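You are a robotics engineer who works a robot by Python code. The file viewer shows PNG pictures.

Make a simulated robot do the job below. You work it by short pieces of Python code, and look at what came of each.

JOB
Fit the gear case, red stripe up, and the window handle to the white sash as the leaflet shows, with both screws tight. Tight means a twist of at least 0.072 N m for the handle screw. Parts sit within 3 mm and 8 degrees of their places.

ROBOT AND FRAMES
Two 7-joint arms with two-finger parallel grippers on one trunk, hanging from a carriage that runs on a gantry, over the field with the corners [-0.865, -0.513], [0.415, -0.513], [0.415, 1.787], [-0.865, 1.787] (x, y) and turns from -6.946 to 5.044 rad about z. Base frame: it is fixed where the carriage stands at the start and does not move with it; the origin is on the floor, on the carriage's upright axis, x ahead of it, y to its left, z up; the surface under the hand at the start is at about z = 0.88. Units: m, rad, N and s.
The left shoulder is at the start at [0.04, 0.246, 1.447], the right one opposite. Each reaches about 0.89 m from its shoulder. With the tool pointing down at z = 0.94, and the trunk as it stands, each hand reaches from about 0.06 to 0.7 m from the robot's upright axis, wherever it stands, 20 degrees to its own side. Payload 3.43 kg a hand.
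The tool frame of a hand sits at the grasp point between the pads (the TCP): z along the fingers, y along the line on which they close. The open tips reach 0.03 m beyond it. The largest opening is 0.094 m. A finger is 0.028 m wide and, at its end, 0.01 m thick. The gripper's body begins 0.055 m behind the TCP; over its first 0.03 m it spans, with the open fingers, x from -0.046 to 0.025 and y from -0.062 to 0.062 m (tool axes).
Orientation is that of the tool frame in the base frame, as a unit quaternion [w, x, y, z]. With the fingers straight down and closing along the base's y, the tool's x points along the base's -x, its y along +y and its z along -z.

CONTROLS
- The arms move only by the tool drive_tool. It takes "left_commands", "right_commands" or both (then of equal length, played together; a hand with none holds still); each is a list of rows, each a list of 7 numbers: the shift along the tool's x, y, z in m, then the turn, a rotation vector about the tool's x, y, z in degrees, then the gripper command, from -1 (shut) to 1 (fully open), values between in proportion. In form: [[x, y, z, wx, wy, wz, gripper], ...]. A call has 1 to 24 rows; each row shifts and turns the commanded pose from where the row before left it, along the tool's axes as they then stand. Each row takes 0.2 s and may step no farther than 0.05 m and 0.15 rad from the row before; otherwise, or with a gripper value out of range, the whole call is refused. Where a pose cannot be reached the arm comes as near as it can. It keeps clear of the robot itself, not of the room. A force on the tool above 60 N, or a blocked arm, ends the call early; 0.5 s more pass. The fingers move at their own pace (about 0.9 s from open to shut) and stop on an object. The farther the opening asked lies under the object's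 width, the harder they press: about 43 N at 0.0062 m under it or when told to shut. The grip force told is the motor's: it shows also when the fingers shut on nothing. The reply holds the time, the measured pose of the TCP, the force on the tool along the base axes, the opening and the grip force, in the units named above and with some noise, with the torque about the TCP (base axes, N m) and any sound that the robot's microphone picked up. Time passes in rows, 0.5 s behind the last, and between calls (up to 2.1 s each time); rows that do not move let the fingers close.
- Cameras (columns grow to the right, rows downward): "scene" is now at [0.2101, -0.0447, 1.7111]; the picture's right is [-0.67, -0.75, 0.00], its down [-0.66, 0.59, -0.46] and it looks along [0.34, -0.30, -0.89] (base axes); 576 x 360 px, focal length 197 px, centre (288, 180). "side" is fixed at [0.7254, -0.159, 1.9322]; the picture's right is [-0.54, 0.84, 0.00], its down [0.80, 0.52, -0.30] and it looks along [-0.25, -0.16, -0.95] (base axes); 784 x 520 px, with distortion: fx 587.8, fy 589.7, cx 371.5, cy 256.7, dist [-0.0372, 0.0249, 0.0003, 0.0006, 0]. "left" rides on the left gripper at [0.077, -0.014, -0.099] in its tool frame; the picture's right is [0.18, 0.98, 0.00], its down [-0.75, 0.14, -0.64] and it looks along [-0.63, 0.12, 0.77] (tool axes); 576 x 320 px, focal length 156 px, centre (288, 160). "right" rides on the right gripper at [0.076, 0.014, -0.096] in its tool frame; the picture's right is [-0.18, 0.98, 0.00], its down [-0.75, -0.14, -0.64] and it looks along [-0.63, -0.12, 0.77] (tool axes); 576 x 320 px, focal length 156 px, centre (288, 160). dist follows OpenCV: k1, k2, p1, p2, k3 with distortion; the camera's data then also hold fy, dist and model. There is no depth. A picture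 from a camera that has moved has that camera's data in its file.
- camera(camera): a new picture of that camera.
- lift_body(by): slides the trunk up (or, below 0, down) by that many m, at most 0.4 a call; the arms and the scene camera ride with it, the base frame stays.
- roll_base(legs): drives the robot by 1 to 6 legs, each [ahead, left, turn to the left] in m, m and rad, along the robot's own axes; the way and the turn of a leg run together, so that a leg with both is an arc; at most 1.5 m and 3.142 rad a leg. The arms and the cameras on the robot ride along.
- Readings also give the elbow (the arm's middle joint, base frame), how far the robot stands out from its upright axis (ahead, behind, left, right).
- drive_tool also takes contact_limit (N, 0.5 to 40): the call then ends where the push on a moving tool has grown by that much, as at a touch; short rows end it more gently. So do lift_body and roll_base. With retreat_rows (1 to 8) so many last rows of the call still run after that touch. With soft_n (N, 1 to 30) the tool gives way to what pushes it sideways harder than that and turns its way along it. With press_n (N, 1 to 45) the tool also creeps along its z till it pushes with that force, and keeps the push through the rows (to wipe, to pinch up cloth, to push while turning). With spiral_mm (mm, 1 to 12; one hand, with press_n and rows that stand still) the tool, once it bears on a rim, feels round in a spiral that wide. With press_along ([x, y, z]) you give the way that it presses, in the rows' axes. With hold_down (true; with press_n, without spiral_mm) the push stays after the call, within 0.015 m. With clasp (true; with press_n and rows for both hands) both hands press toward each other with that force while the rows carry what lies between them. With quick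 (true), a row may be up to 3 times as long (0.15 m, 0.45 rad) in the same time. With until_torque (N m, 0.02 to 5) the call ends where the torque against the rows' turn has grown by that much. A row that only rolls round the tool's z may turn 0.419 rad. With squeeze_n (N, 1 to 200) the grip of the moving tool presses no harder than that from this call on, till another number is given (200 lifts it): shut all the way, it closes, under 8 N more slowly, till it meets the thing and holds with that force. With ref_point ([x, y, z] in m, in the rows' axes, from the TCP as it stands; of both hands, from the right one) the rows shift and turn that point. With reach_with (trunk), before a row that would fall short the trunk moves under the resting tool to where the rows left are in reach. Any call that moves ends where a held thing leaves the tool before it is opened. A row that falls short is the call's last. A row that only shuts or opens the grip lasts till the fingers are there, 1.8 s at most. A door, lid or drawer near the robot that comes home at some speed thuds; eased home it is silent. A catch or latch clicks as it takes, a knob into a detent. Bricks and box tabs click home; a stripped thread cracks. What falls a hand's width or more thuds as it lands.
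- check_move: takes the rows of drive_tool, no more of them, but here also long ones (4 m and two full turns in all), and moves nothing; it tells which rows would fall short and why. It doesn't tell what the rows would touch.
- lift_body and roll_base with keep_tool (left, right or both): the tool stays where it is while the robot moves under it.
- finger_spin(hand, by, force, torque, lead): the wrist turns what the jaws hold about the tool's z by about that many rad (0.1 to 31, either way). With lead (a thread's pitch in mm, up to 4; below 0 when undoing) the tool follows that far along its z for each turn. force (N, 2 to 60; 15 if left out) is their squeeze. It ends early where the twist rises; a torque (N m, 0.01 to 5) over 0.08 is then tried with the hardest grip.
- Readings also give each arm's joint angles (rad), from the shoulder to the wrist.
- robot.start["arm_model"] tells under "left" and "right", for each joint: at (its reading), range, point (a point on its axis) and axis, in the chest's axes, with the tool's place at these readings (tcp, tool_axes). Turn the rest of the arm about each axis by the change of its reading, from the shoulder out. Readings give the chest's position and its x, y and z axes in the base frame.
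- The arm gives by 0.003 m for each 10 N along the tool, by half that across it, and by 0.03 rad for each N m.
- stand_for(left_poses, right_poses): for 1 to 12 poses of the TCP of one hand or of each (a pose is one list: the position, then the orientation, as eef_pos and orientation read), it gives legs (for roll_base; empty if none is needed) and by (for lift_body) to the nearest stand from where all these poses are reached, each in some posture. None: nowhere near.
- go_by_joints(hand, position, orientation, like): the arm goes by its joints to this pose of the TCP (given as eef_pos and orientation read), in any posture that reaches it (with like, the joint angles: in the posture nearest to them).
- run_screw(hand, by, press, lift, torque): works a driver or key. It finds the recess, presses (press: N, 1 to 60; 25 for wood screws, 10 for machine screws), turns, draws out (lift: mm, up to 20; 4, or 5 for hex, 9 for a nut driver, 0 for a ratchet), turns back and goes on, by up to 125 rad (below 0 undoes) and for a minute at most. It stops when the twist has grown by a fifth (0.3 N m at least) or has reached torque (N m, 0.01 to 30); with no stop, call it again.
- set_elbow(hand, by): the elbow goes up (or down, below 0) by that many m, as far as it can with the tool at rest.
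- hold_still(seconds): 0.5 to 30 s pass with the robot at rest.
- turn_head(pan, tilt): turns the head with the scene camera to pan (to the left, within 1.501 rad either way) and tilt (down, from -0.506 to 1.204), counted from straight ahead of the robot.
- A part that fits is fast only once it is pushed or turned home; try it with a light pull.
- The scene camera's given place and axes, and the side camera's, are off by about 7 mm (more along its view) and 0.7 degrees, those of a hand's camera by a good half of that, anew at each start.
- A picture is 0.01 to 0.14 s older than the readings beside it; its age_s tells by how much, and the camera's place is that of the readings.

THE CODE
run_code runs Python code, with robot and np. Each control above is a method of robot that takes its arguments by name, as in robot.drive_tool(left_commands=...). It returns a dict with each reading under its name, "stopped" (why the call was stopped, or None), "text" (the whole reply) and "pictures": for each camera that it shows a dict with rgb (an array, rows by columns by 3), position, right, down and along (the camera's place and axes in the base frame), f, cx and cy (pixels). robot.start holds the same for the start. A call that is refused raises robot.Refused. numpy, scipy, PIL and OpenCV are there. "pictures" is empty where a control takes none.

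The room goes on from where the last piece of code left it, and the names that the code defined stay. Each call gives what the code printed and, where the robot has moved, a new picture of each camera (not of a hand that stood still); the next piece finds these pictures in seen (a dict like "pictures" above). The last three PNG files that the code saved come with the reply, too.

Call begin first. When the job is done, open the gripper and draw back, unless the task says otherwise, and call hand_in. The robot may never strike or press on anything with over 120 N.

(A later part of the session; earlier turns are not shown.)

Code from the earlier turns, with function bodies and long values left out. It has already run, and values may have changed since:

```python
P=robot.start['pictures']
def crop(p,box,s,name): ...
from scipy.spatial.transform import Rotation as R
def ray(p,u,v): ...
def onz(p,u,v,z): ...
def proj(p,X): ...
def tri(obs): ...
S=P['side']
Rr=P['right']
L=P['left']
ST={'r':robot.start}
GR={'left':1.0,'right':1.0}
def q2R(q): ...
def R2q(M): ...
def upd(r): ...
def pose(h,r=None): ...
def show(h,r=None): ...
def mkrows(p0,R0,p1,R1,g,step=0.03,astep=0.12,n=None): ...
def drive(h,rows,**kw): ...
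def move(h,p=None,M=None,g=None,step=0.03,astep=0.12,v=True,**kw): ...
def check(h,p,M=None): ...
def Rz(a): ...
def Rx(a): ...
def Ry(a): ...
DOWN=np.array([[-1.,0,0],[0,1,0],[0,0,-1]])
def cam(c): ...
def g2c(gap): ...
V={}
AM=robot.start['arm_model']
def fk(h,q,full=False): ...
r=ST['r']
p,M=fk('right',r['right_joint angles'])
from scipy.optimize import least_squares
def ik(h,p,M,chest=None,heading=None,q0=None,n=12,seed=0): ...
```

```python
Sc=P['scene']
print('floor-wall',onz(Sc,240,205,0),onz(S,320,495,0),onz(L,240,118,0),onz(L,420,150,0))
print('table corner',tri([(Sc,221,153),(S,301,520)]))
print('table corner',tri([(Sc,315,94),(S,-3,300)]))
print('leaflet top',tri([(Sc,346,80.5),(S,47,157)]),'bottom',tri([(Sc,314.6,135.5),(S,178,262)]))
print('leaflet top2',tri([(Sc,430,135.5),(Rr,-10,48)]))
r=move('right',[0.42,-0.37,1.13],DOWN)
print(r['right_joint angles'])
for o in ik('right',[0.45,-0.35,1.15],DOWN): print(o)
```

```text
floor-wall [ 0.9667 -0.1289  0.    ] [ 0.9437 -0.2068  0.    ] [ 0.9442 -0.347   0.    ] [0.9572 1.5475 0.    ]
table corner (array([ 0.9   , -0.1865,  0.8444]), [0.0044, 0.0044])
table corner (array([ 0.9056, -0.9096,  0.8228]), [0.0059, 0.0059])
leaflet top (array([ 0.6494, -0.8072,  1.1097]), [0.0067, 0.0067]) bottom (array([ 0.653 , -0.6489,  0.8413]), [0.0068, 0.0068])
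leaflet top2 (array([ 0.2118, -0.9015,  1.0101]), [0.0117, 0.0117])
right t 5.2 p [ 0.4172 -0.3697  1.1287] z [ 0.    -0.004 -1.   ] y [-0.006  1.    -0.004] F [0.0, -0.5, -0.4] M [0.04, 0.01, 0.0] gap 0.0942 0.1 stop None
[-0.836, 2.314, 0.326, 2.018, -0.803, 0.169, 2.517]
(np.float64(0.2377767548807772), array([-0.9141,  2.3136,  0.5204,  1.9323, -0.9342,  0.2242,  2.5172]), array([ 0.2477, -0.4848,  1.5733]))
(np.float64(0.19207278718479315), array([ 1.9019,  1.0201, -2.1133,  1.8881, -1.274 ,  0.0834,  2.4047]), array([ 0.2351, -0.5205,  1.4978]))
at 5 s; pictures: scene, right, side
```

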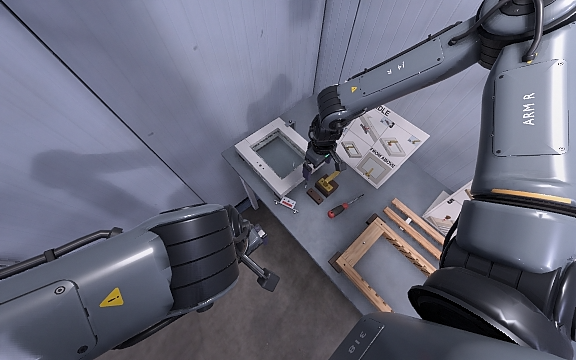

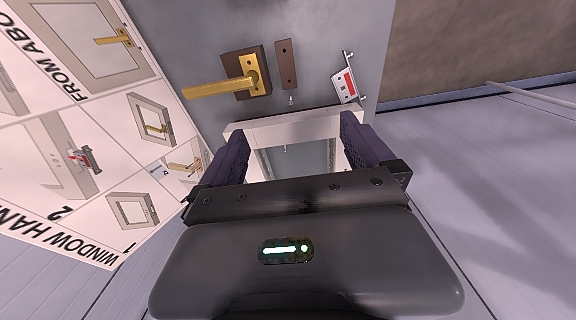

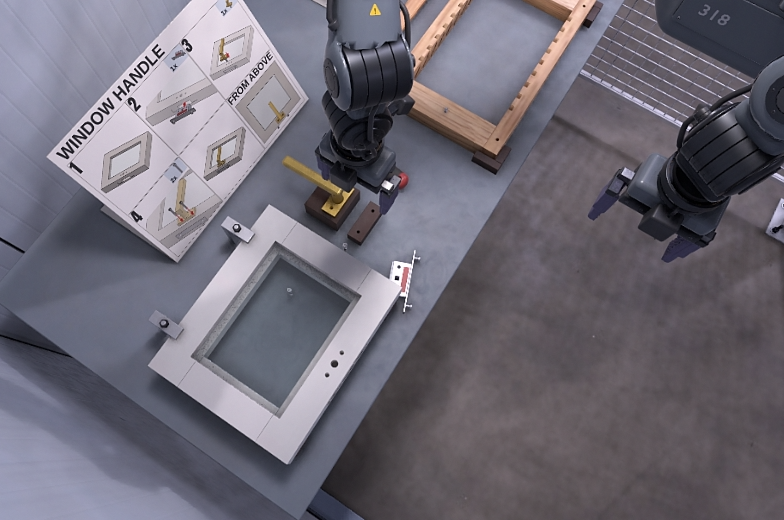

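```python
r=move('right',[0.42,-0.35,1.2],DOWN)
sol=ik('right',[0.45,-0.30,1.2],DOWN@Rz(0),q0=[1.9,1.02,-2.11,1.89,-1.27,0.08,2.4])
for o in sol: print(o)
like=[o[1] for o in sol if o[1][0]>1][0]
r=upd(robot.go_by_joints(hand='right',position=[0.45,-0.30,1.2],orientation=R2q(DOWN),like=[float(x) for x in like]))
show('right');print(r['right_joint angles'])
r=upd(robot.roll_base(legs=[[0.1,0.05,0],[0.1,0,0]]))
r=upd(robot.roll_base(legs=[[0,0,-0.75]]))
print(r['text'])
```

```text
right t 6.2 p [ 0.42   -0.3504  1.1991] z [-0.004 -0.004 -1.   ] y [ 0.002  1.    -0.004] F [0.3, 0.8, 0.1] M [-0.02, 0.01, 0.0] gap 0.0942 0.0 stop None
(np.float64(0.19411326406098706), array([ 2.0645,  0.899 , -2.1691,  1.9664, -1.272 ,  0.2006,  2.5774]), array([ 0.2523, -0.495 ,  1.542 ]))
(np.float64(0.19065209981658393), array([-0.8589,  2.375 ,  0.6428,  1.9964, -1.0224,  0.2948,  2.6478]), array([ 0.2514, -0.4674,  1.5969]))
(np.float64(0.0), array([ 2.3205, -0.4014,  2.5523,  2.0215,  0.7404,  0.3728, -3.002 ]), array([ 0.2914, -0.1294,  1.646 ]))
right t 12.3 p [ 0.45   -0.3002  1.1999] z [ 0.004  0.002 -1.   ] y [-0.     1.     0.002] F [0.1, 0.7, -0.3] M [0.01, 0.01, 0.0] gap 0.0942 0.1 stop None
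[2.021, 0.918, -2.1, 1.96, -1.316, 0.185, 2.564]
time_s: 16.8
left_eef_pos: [0.4257, -0.1768, 1.2569]
left_orientation: [0.001, 0.364, 0.931, -0.001]
left_wrist_force: [-0.6, -1.1, 0.9]
left_moment: [-0.02, 0.0, -0.03]
left_finger_gap: 0.0939
left_finger_force: 0.1
left_joint angles: [2.276, 0.098, -1.957, 2.138, -0.934, 0.436, -2.669]
left_elbow: [0.5948, 0.0257, 1.6587]
right_eef_pos: [0.3258, -0.4766, 1.1993]
right_orientation: [0.002, 0.364, 0.931, 0.001]
right_wrist_force: [-0.6, 0.5, -0.2]
right_moment: [0.02, -0.01, 0.01]
right_finger_gap: 0.0942
right_finger_force: 0.0
right_joint angles: [2.021, 0.92, -2.098, 1.962, -1.316, 0.185, 2.564]
right_elbow: [0.0421, -0.485, 1.5295]
trunk travel left (down, up): [-0.598, 0.183]
robot x, y, heading: [0.1986, 0.0471, -0.744]
stands out: [0.503, 0.094, 0.33, 0.58]
chest position: [0.1979, 0.0486, 1.4449]
chest axes: [[0.7351, -0.678, 0.0], [0.678, 0.7351, 0.0001], [-0.0001, 0.0, 1.0]]
head pan, tilt: [-0.728, 1.096]
at 17 s; pictures: scene, right, left, side
```

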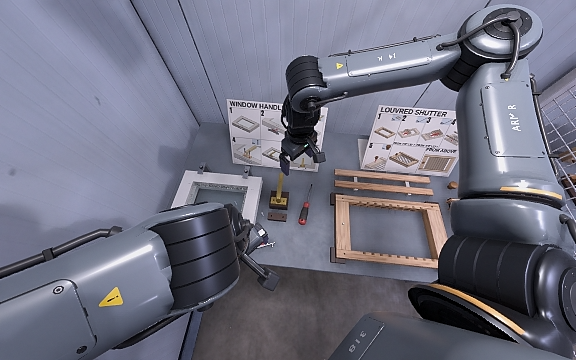

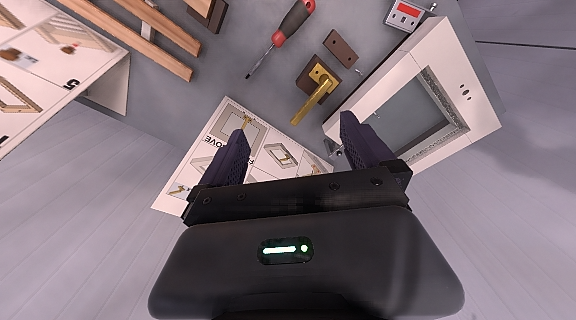

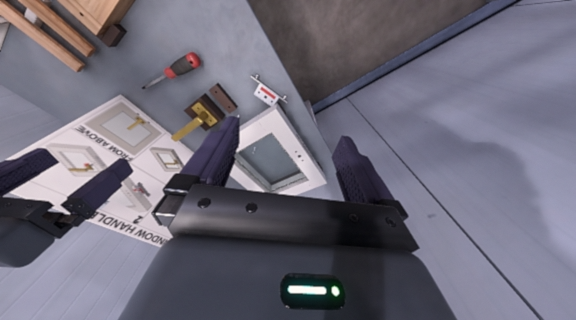

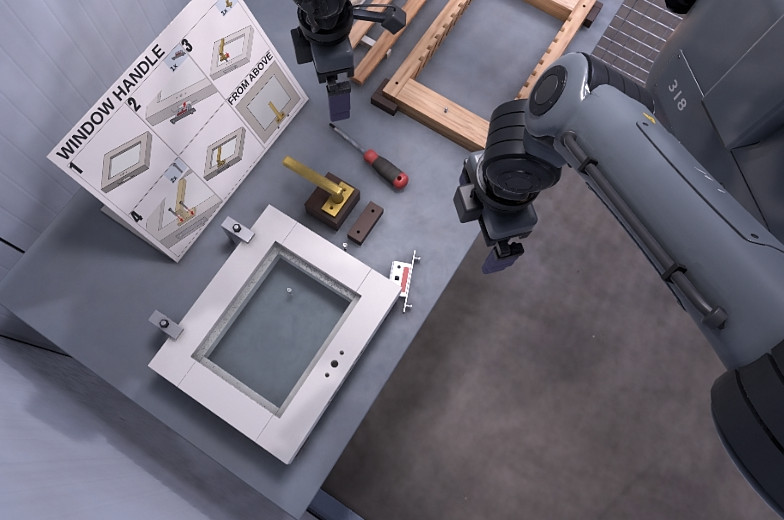

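```python
pl,Ml=pose('left')
r=move('left',[0.60,0.02,1.2],Rz(-30)@DOWN); print(r['left_joint angles'],r['left_elbow'])
M=Rz(-43)@DOWN
r=move('right',[0.55,-0.42,1.12],M); print(r['right_joint angles'],r['right_elbow'])
r=move('right',[0.59,-0.42,1.0],M); print(r['right_joint angles'],r['right_elbow'])
V['d']=cam('right');crop(V['d'],(190,40,390,190),6,'a.png')
```

```text
left t 19.2 p [0.5976 0.0199 1.2021] z [ 0.0049  0.0028 -1.    ] y [0.4948 0.869  0.0049] F [0.9, -0.7, 0.2] M [-0.02, -0.02, -0.03] gap 0.0939 0.0 stop None
[2.464, 0.764, -2.552, 2.496, -0.944, 0.159, -3.011] [0.6793, 0.2459, 1.6272]
right t 21.4 p [ 0.5521 -0.4182  1.1223] z [ 0.  0. -1.] y [0.6777 0.7353 0.    ] F [0.3, -0.1, 0.4] M [0.02, 0.01, 0.04] gap 0.0942 0.0 stop None
[1.724, 0.215, -2.063, 1.25, -1.175, 0.284, 2.625] [0.275, -0.4191, 1.4831]
right t 22.8 p [ 0.5906 -0.4196  0.9994] z [ 0.0007  0.0019 -1.    ] y [0.6829 0.7305 0.0019] F [0.7, 0.6, 0.0] M [0.0, 0.01, 0.01] gap 0.0942 0.0 stop None
[1.447, -0.028, -2.169, 0.747, -1.051, 0.332, 2.478] [0.3309, -0.3586, 1.3837]
at 23 s; pictures: scene, right, left, side, a.png
```

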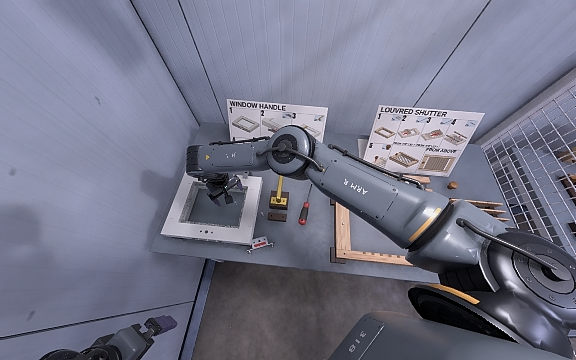

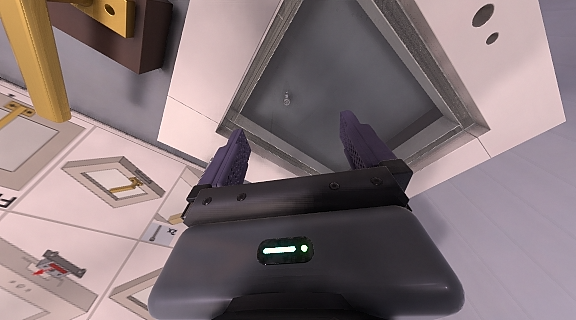

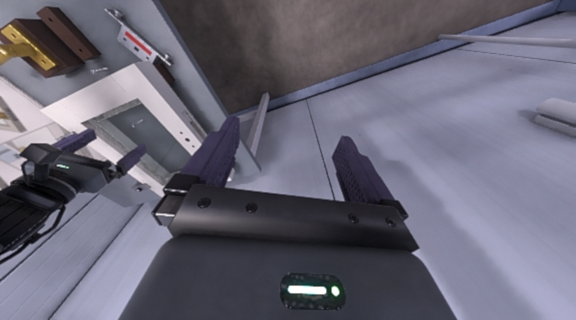

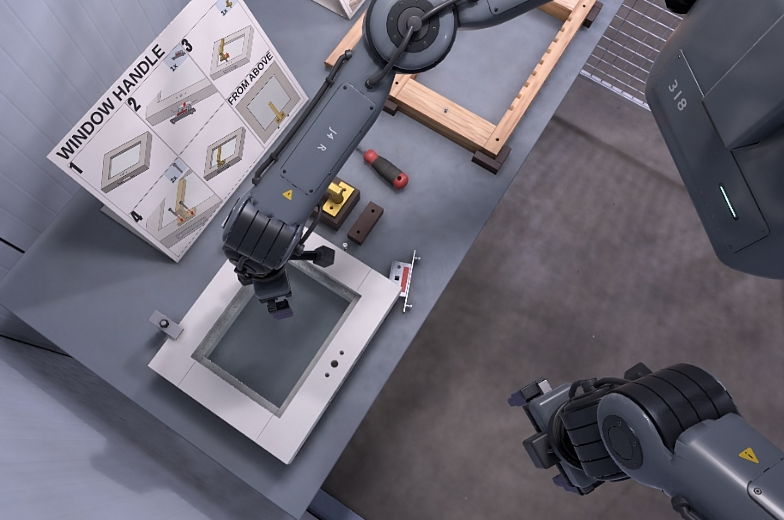

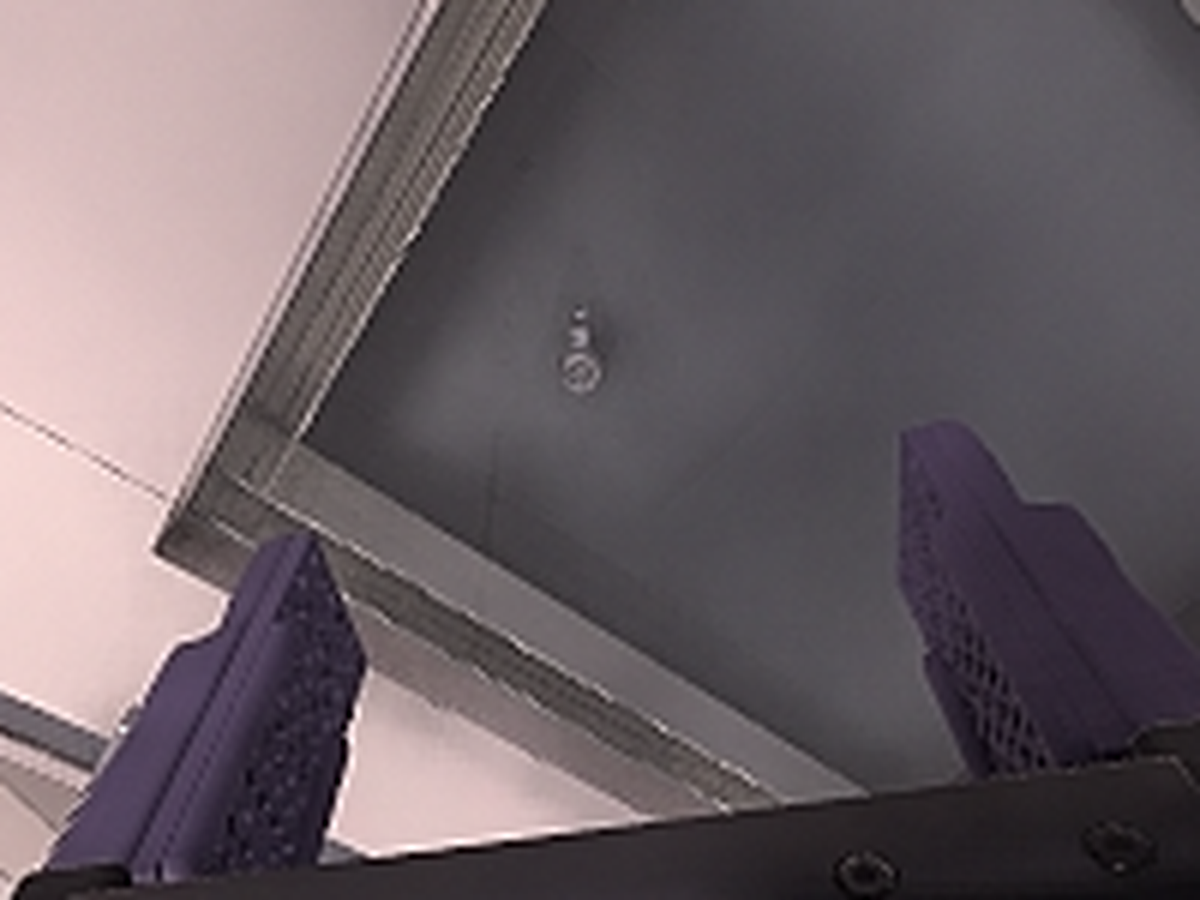

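```python
M=Rz(-43)@DOWN
r=move('right',[0.56,-0.39,0.99],M)
V['e']=cam('right');crop(V['e'],(190,40,390,190),6,'a.png')
r=move('right',[0.545,-0.42,0.99],M)
V['f']=cam('right');crop(V['f'],(220,40,420,190),6,'b.png')
crop(seen['left'],(60,50,220,170),7,'c.png')
```

```text
right t 23.7 p [ 0.56   -0.3893  0.9893] z [ 0.0045  0.0004 -1.    ] y [0.6829 0.7305 0.0033] F [0.1, 0.1, 0.3] M [0.01, 0.0, 0.0] gap 0.0942 0.0 stop None
right t 24.6 p [ 0.5432 -0.4216  0.9886] z [-0.0026 -0.0011 -1.    ] y [ 0.6856  0.728  -0.0026] F [0.4, -0.1, 0.6] M [0.01, 0.01, -0.01] gap 0.0942 0.1 stop None
at 25 s; pictures: scene, right, side, a.png, b.png, c.png
```

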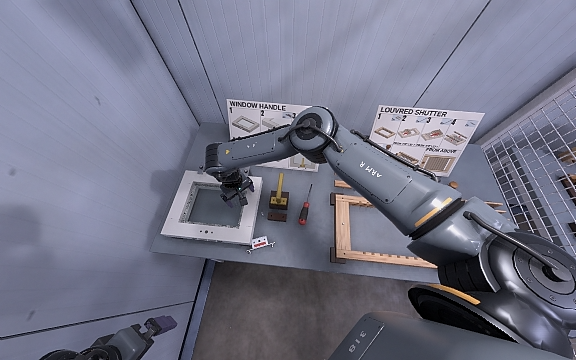

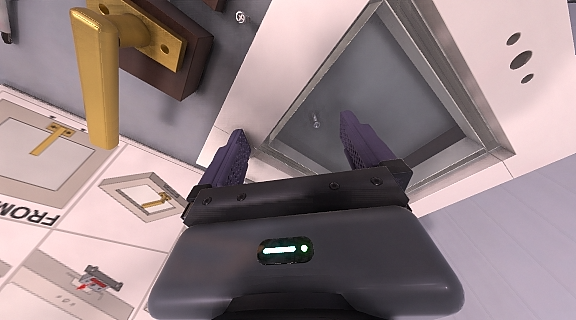

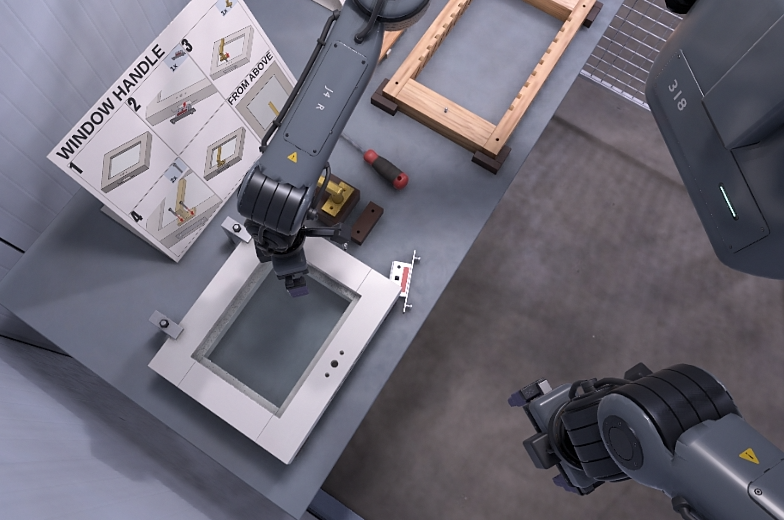

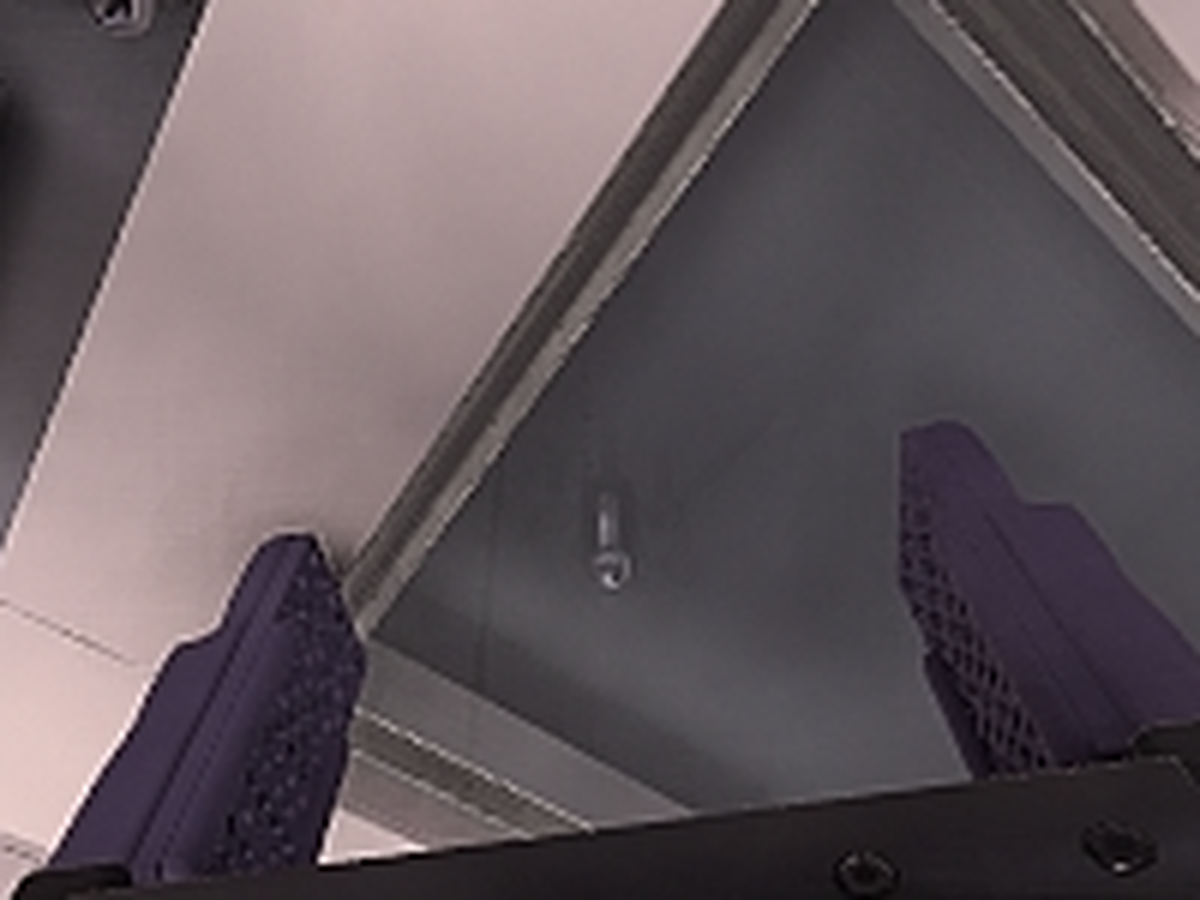

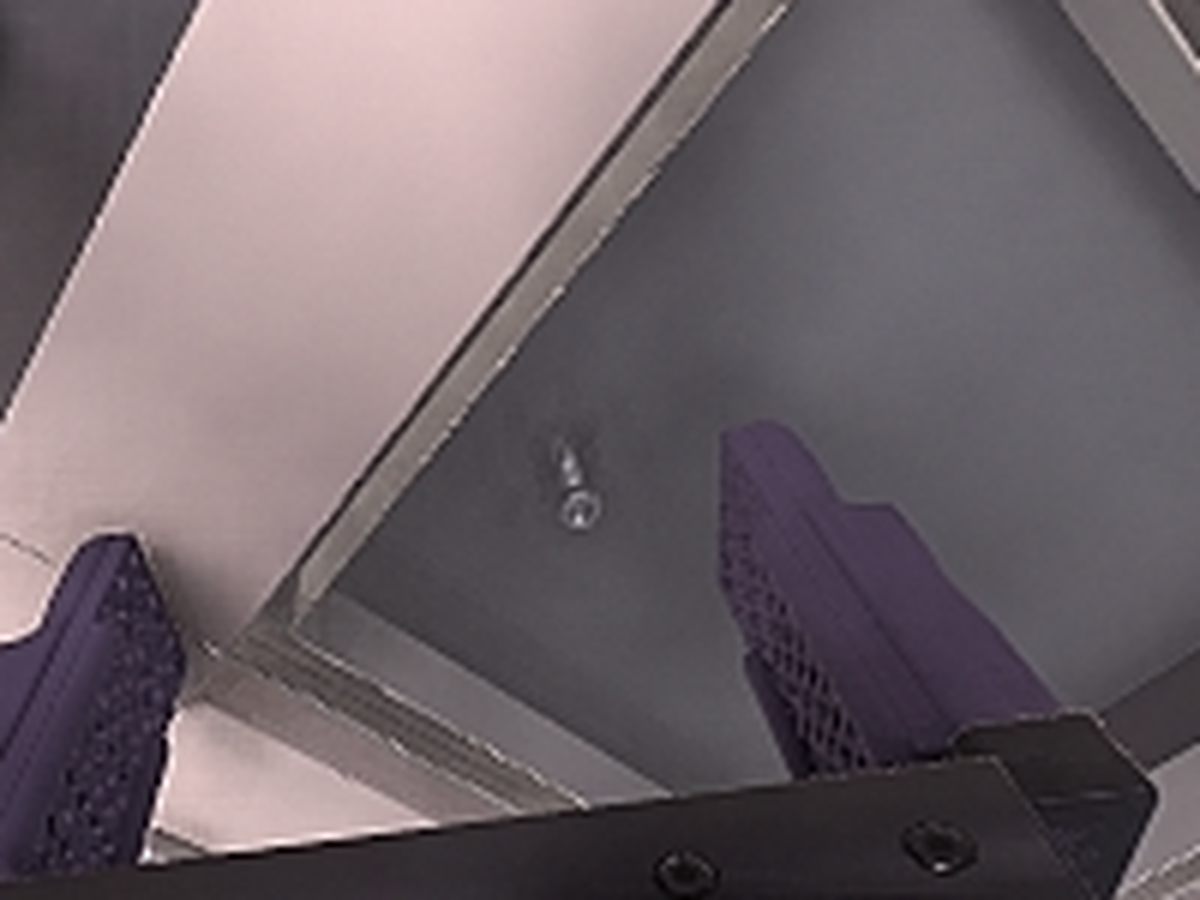

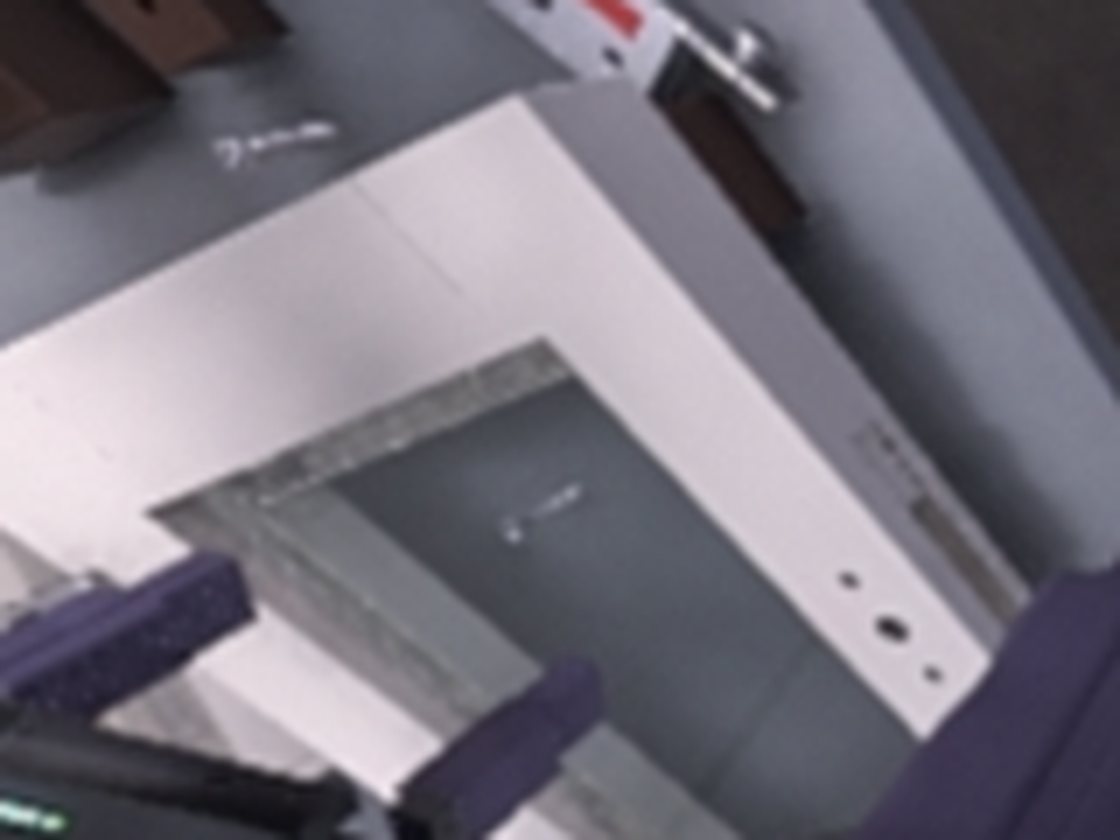

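```python
def cp(x0,y0,s): return lambda u,v:(x0+u/s,y0+v/s)
a=cp(190,40,6);b=cp(220,40,6)
print('head',tri([(V['d'],*a(580,374)),(V['e'],*a(613,570)),(V['f'],*b(580,509))]))
print('foot',tri([(V['d'],*a(581,305)),(V['e'],*a(608,490)),(V['f'],*b(562,440))]))
print('inner top corner',tri([(V['d'],*a(157,551)),(V['f'],*b(188,700))]))
print('glass corner',tri([(V['d'],*a(262,492)),(V['f'],*b(293,630))]))
print('bottom corner',tri([(V['d'],*a(300,440)),(V['e'],*a(372,635)),(V['f'],*b(325,592))]))
print('s1',tri([(V['a'],285.6,105.8),(V['f'],240.5,17.5)]))
Lw=seen['left']
c=cp(60,50,7)
for nm,(h,f),X in [('s1',((228,152),(335,128)),[0.458,-0.377]),('s2',((512,533),(582,487)),[0.578,-0.41])]:
    for z in [0.86,0.87,0.88,0.89,0.9,0.91,0.92,0.93]:
        print(nm,z,(proj(Lw,[*X,z])-[60,50])*7)
```

```text
head (array([ 0.5829, -0.4148,  0.8965]), [0.0015, 0.0015, 0.0003])
foot (array([ 0.5799, -0.4114,  0.8667]), [0.001, 0.0014, 0.0011])
inner top corner (array([ 0.5283, -0.4783,  0.9394]), [0.0007, 0.0007])
glass corner (array([ 0.5394, -0.46  ,  0.9289]), [0.0008, 0.0008])
bottom corner (array([ 0.5428, -0.4529,  0.9156]), [0.0024, 0.0036, 0.0021])
s1 (array([ 0.456 , -0.3757,  0.8996]), [0.0011, 0.0011])
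s1 0.86 [389.2075 124.6744]
s1 0.87 [364.7919 130.3328]
s1 0.88 [339.3612 136.2264]
s1 0.89 [312.8507 142.3703]
s1 0.9 [285.1902 148.7807]
s1 0.91 [256.3032 155.4753]
s1 0.92 [226.1063 162.4736]
s1 0.93 [194.5083 169.7965]
s2 0.86 [616.1719 460.5865]
s2 0.87 [599.8611 470.8863]
s2 0.88 [582.9934 481.5378]
s2 0.89 [565.5401 492.5592]
s2 0.9 [547.4698 503.9701]
s2 0.91 [528.7494 515.7915]
s2 0.92 [509.3432 528.0461]
s2 0.93 [489.2127 540.7579]
at 25 s; pictures: none, as the robot has not moved
```

```python
r=move('right',[0.50,-0.30,1.12],Rz(-43)@DOWN)
r=move('left',[0.52,0.12,1.22],Rz(-60)@DOWN); print(r['left_joint angles'],r['left_elbow'])
r=upd(robot.roll_base(legs=[[0.0,0.09,0.0],[0,0,0.3]]))
print(r['text'])
def toolR(z,x):
    z=np.array(z,float);z/=np.linalg.norm(z);x=np.array(x,float);x=x-z*(x@z);x/=np.linalg.norm(x)
    return np.c_[x,np.cross(z,x),z]
for nm,M in dict(camunder=toolR([0,-0.5,-0.866],[0,1,0]),camside=toolR([0,-0.9,-0.43],[-1,0,0]),camside2=toolR([0,-0.9,-0.43],[1,0,0]),camtop=toolR([0,-1,-0.2],[0,0,1])).items():
    for h in ['right','left']:
        print(nm,h)
        for o in ik(h,[0.62,-0.15,0.95],M,n=8)[:2]: print('   ',o)
```

```text
right t 26.4 p [ 0.5001 -0.2976  1.123 ] z [-0.0015 -0.0037 -1.    ] y [ 0.6843  0.7292 -0.0037] F [-0.6, 0.0, -0.5] M [0.01, -0.01, 0.04] gap 0.0942 0.0 stop None
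left t 26.7 p [0.5976 0.02   1.2022] z [ 0.0068  0.0023 -1.    ] y [0.4948 0.869  0.0054] F [0.2, -0.7, 0.0] M [0.03, 0.0, 0.01] gap 0.0939 0.0 stop None
[2.482, 0.757, -2.56, 2.499, -0.937, 0.173, -3.007] [0.6745, 0.243, 1.6314]
time_s: 28.9
left_eef_pos: [0.6489, 0.2041, 1.2029]
left_orientation: [0.002, 0.109, 0.994, 0.002]
left_wrist_force: [-0.2, 0.1, 0.5]
left_moment: [0.03, -0.01, -0.01]
left_finger_gap: 0.0939
left_finger_force: 0.1
left_joint angles: [2.484, 0.757, -2.56, 2.499, -0.937, 0.171, -3.007]
left_elbow: [0.6594, 0.4413, 1.6324]
right_eef_pos: [0.6477, -0.1289, 1.1224]
right_orientation: [0.003, 0.221, 0.975, -0.002]
right_wrist_force: [-0.5, 0.1, 0.2]
right_moment: [0.0, 0.01, -0.02]
right_finger_gap: 0.0942
right_finger_force: 0.1
right_joint angles: [1.688, 0.284, -1.89, 1.712, -1.274, 0.066, 2.991]
right_elbow: [0.4599, -0.3266, 1.4709]
trunk travel left (down, up): [-0.595, 0.186]
robot x, y, heading: [0.2625, 0.116, -0.445]
stands out: [0.502, 0.094, 0.547, 0.382]
chest position: [0.2595, 0.1161, 1.4431]
chest axes: [[0.9019, -0.4319, 0.0], [0.4319, 0.9019, -0.0001], [0.0, 0.0001, 1.0]]
head pan, tilt: [-0.728, 1.096]
camunder right
    (np.float64(0.163228074604729), array([ 0.4691,  0.2343, -1.1815,  1.5274,  0.3571, -1.8439,  1.81  ]), array([ 0.3141, -0.2391,  1.1486]))
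    (np.float64(0.1314600827343011), array([ 1.4077, -0.1374, -2.288 ,  1.3415, -1.3346, -0.2459, -1.991 ]), array([ 0.5122, -0.2005,  1.369 ]))
camunder left
    (np.float64(0.6678422613236029), array([ 0.7461,  0.2732, -1.308 ,  1.479 , -0.7982, -0.6213,  1.0607]), array([0.6389, 0.2764, 1.203 ]))
    (np.float64(0.5836371296741799), array([ 0.4803,  0.1822, -0.929 ,  1.4641, -0.8789, -0.8175,  0.7458]), array([0.5735, 0.2794, 1.1522]))
camside right
camside left
    (np.float64(0.6626036639632935), array([ 0.176 ,  0.2612, -0.7669,  1.4831, -0.469 , -0.191 ,  1.8071]), array([0.5032, 0.3461, 1.1192]))
camside2 right
camside2 left
    (np.float64(0.8373104592269688), array([ 0.4866,  0.4359, -1.2962,  1.506 , -0.128 , -0.1035, -0.9694]), array([0.5935, 0.3574, 1.1643]))
    (np.float64(0.7958832190508229), array([ 0.3694,  0.3945, -1.1085,  1.5011, -0.2464, -0.1218, -1.0931]), array([0.5641, 0.3589, 1.1463]))
camtop right
camtop left
    (np.float64(0.6990475723537766), array([ 0.6731,  0.4132, -1.7421,  1.3603,  0.3874,  0.1681, -2.3029]), array([0.6261, 0.333 , 1.1874]))
    (np.float64(0.1570158181220318), array([-0.0101, -0.0992, -0.1672,  1.2716, -0.898 , -0.1003,  2.845 ]), array([0.4099, 0.274 , 1.1061]))
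at 29 s; pictures: scene, right, left, side
```

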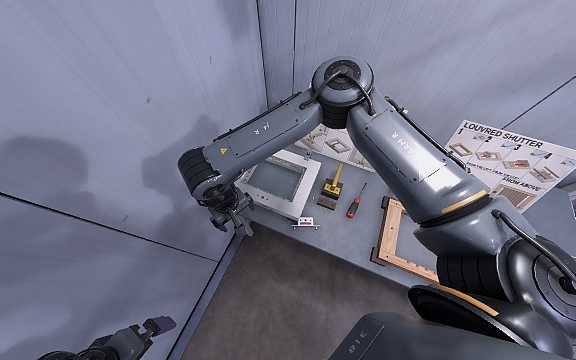

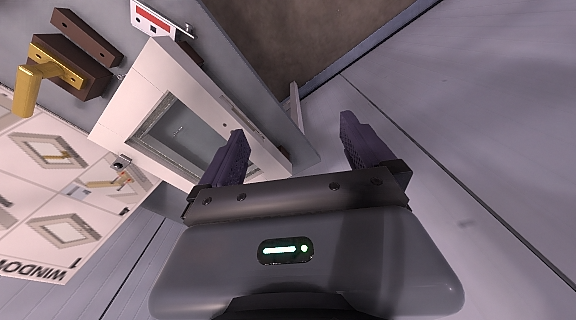

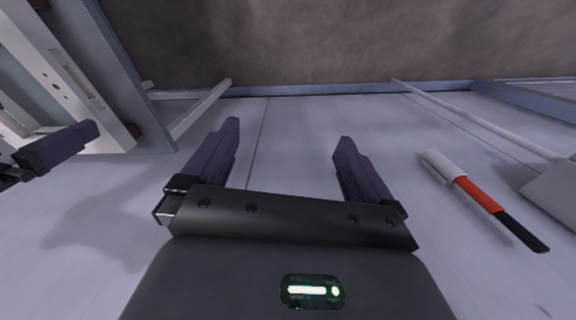

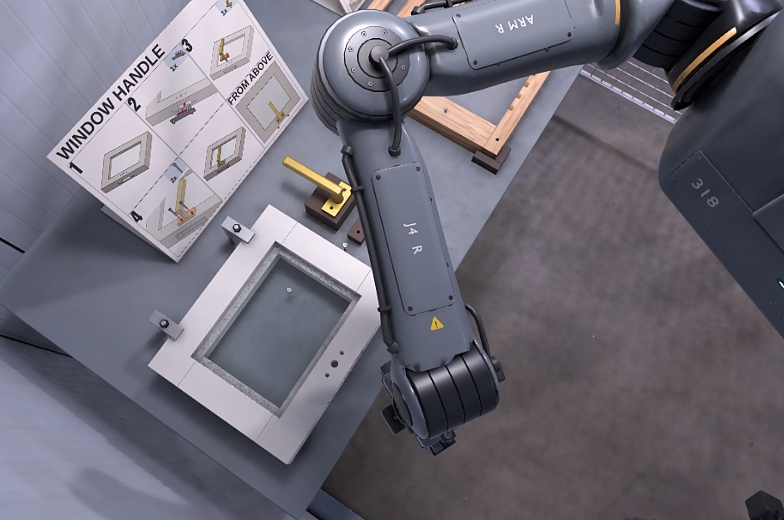

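```python
r=move('right',[0.66,-0.38,1.08],DOWN,g=-1);print(r['right_joint angles'])
r=move('right',[0.67,-0.39,0.985],DOWN);print(r['right_joint angles'])
V['g']=cam('right')
r=move('right',[0.67,-0.39,0.94],DOWN,step=0.004,contact_limit=2.5);print(r['text'])
```

```text
right t 31.1 p [ 0.6599 -0.3801  1.08  ] z [-0.002  0.    -1.   ] y [ 0.002  1.    -0.   ] F [1.0, 0.9, -0.6] M [0.0, -0.01, -0.02] gap 0.0 31.0 stop None
[1.705, 0.541, -2.154, 1.312, -1.1, 0.239, 1.92]
right t 32.4 p [ 0.67   -0.3904  0.9854] z [-0.002  0.002 -1.   ] y [0.002 1.    0.002] F [-0.4, -0.6, 0.3] M [-0.01, -0.01, -0.01] gap 0.0 31.3 stop None
[1.499, 0.435, -2.18, 1.058, -0.97, 0.239, 1.843]
STOPPED stopped in row 5 (right hand): the force on the tool changed by as much as was asked; the commanded pose now lies on the row's line, as far along as the tool got
right t 33.8 p [ 0.6702 -0.3897  0.9738] z [-0.002  0.    -1.   ] y [ 0.002  1.    -0.   ] F [0.1, 0.0, 0.4] M [0.03, 0.02, 0.0] gap 0.0 31.5 stop stopped in row 5 (right hand): the force on the tool changed by as much as was asked; the commanded pose now lies on the row's line, as far along as the tool got
time_s: 33.8
left_eef_pos: [0.6489, 0.2045, 1.2028]
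left_orientation: [0.002, 0.109, 0.994, 0.002]
left_wrist_force: [0.8, 0.0, -0.1]
left_moment: [0.0, 0.0, 0.0]
left_finger_gap: 0.0939
left_finger_force: 0.2
left_joint angles: [2.489, 0.759, -2.559, 2.499, -0.939, 0.18, -3.007]
left_elbow: [0.6565, 0.4425, 1.6266]
right_eef_pos: [0.6702, -0.3897, 0.9738]
right_orientation: [-0.001, 0.001, 1.0, 0.0]
right_wrist_force: [0.1, 0.0, 0.4]
right_moment: [0.03, 0.02, 0.0]
right_finger_gap: 0.0
right_finger_force: 31.5
right_joint angles: [1.475, 0.421, -2.18, 1.025, -0.958, 0.241, 1.833]
right_elbow: [0.4249, -0.3643, 1.396]
right joints allow a turn about the tool's z of: [1.571, -5.061]
trunk travel left (down, up): [-0.593, 0.188]
robot x, y, heading: [0.2625, 0.116, -0.445]
stands out: [0.644, 0.094, 0.548, 0.444]
chest position: [0.2591, 0.1146, 1.4399]
chest axes: [[0.9021, -0.4315, 0.0], [0.4315, 0.9021, 0.0], [0.0, 0.0, 1.0]]
head pan, tilt: [-0.728, 1.096]
stopped in row 5 (right hand): the force on the tool changed by as much as was asked; the commanded pose now lies on the row's line, as far along as the tool got
at 34 s; pictures: scene, right, side
```

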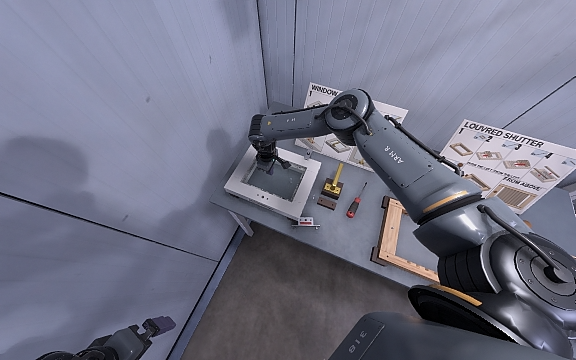

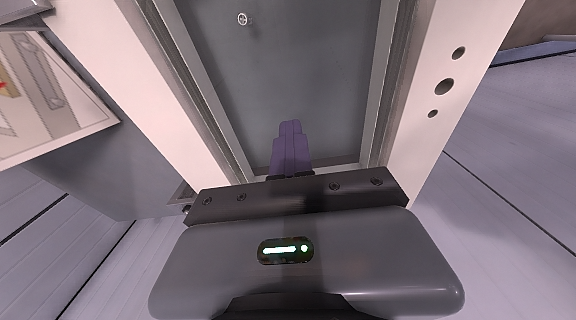

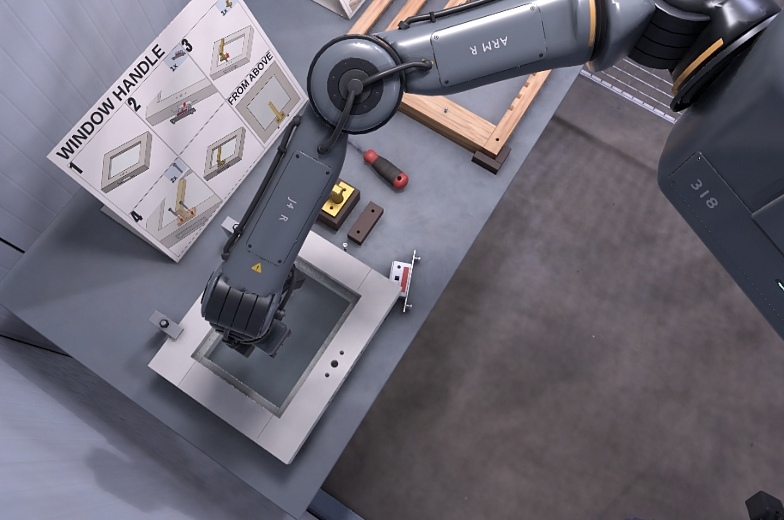

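```python
V['h']=seen['right']
r=move('right',[0.67,-0.39,0.94],DOWN,step=0.003,contact_limit=4)
r=upd(robot.hold_still(seconds=0.6));show('right')
```

```text
STOPPED stopped in row 2 (right hand): the force on the tool changed by as much as was asked; the commanded pose now lies on the row's line, as far along as the tool got
right t 34.7 p [ 0.6703 -0.3898  0.9738] z [-0.002  0.    -1.   ] y [ 0.002  1.    -0.   ] F [0.3, 0.3, 0.4] M [0.0, 0.01, -0.01] gap 0.0 31.1 stop stopped in row 2 (right hand): the force on the tool changed by as much as was asked; the commanded pose now lies on the row's line, as far along as the tool got
right t 35.3 p [ 0.6703 -0.3897  0.9738] z [-0.002  0.    -1.   ] y [ 0.002  1.    -0.   ] F [0.1, 0.1, -0.4] M [-0.02, -0.02, -0.01] gap 0.0 30.6 stop None
at 35 s; pictures: scene, side
```

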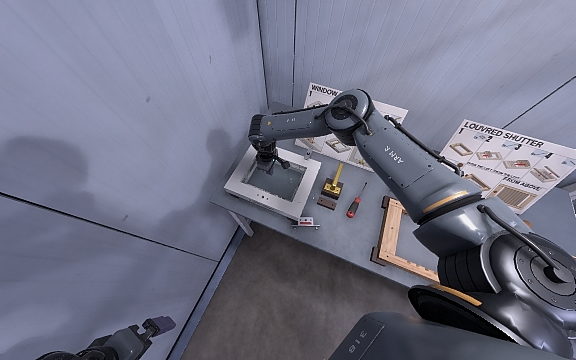

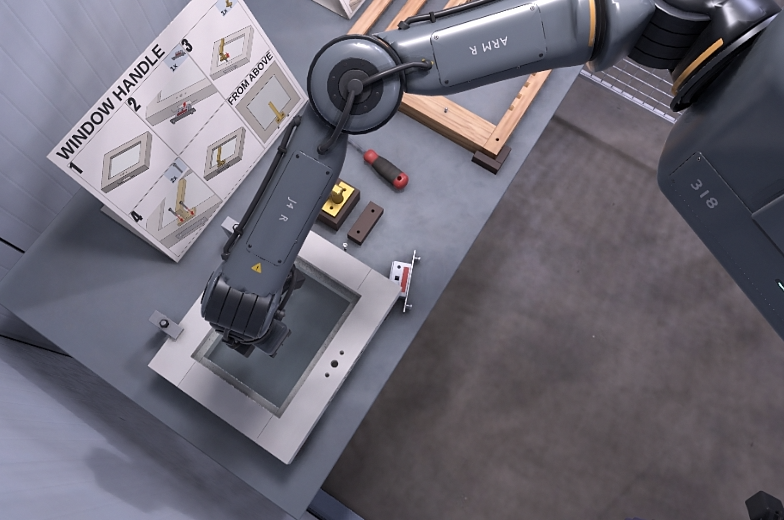

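```python
r=move('right',[0.67,-0.39,1.02],DOWN)
r=move('right',[0.74,-0.275,1.02],DOWN); V['i']=cam('right')
r=move('right',[0.74,-0.275,1.0],DOWN)
r=move('right',[0.74,-0.275,0.96],DOWN,step=0.003,contact_limit=4); V['j']=cam('right')
r=move('right',[0.74,-0.275,1.03],DOWN)
r=move('right',[0.62,-0.275,1.03],DOWN); V['k']=cam('right')
r=move('right',[0.50,-0.275,1.05],DOWN); V['l']=cam('right')
r=move('right',[0.35,-0.27,1.05],Rz(20)@DOWN); V['m']=cam('right');print(r['right_joint angles'])
r=move('right',[0.35,-0.27,0.935],Rz(20)@DOWN); V['n']=cam('right')
r=move('right',[0.35,-0.27,0.895],Rz(20)@DOWN,step=0.003,contact_limit=4); V['o']=cam('right');print(r['right_joint angles'])
crop(V['o'],(100,40,500,240),3,'a.png')
crop(V['j'],(200,0,500,200),4,'b.png')
```

```text
right t 36.2 p [ 0.67   -0.3904  1.021 ] z [ 0.  0. -1.] y [-0.008  1.     0.   ] F [0.4, 0.1, 0.6] M [0.0, 0.02, 0.03] gap 0.0 30.7 stop None
right t 37.6 p [ 0.7394 -0.2753  1.0208] z [ 0.  0. -1.] y [0.002 1.    0.   ] F [0.2, -1.1, 0.5] M [-0.01, -0.03, 0.02] gap 0.0 31.4 stop None
right t 38.2 p [ 0.7392 -0.2757  0.9993] z [ 0.  0. -1.] y [0.002 1.    0.   ] F [-0.5, 0.0, 0.6] M [0.0, 0.0, -0.01] gap 0.0 31.6 stop None
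STOPPED stopped in row 6 (right hand): the force on the tool changed by as much as was asked; the commanded pose now lies on the row's line, as far along as the tool got
right t 39.9 p [ 0.74   -0.2751  0.9898] z [ 0.  0. -1.] y [0.002 1.    0.   ] F [0.1, -0.4, 0.4] M [0.01, -0.02, -0.05] gap 0.0 31.3 stop stopped in row 6 (right hand): the force on the tool changed by as much as was asked; the commanded pose now lies on the row's line, as far along as the tool got
right t 40.7 p [ 0.7396 -0.275   1.0287] z [ 0.  0. -1.] y [0.002 1.    0.   ] F [-0.1, 0.7, -0.2] M [-0.01, -0.01, 0.01] gap 0.0 31.0 stop None
right t 42.0 p [ 0.6214 -0.2763  1.03  ] z [ 0.004 -0.    -1.   ] y [0.002 1.    0.   ] F [-0.2, 0.5, -0.3] M [0.03, 0.03, 0.02] gap 0.0 31.2 stop None
right t 43.5 p [ 0.4992 -0.2732  1.0491] z [ 0.002  0.    -1.   ] y [-0.006  1.    -0.   ] F [-0.1, 0.0, 0.1] M [0.02, -0.03, 0.01] gap 0.0 31.1 stop None
right t 45.0 p [ 0.3514 -0.2707  1.0491] z [ 0.0013  0.0043 -1.    ] y [-0.3445  0.9388  0.0036] F [-0.2, 0.1, 0.9] M [0.03, 0.03, -0.01] gap 0.0 31.1 stop None
[1.576, 1.255, -2.159, 2.417, -1.155, -0.421, 1.845]
right t 46.2 p [ 0.3478 -0.2718  0.9383] z [-0.0006 -0.0082 -1.    ] y [-0.3426  0.9394 -0.0075] F [0.4, 0.2, 0.3] M [0.03, -0.02, 0.02] gap 0.0 31.8 stop None
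STOPPED stopped in row 11 (right hand): the force on the tool changed by as much as was asked; the commanded pose now lies on the row's line, as far along as the tool got
right t 48.9 p [ 0.3504 -0.2698  0.9106] z [-0.0043  0.0013 -1.    ] y [-0.3426  0.9395  0.0027] F [0.5, -0.5, 0.8] M [0.0, -0.01, 0.01] gap 0.0 31.2 stop stopped in row 11 (right hand): the force on the tool changed by as much as was asked; the commanded pose now lies on the row's line, as far along as the tool got
[1.166, 1.091, -2.138, 2.065, -0.771, -0.56, 1.566]
at 49 s; pictures: scene, right, side, a.png, b.png
```

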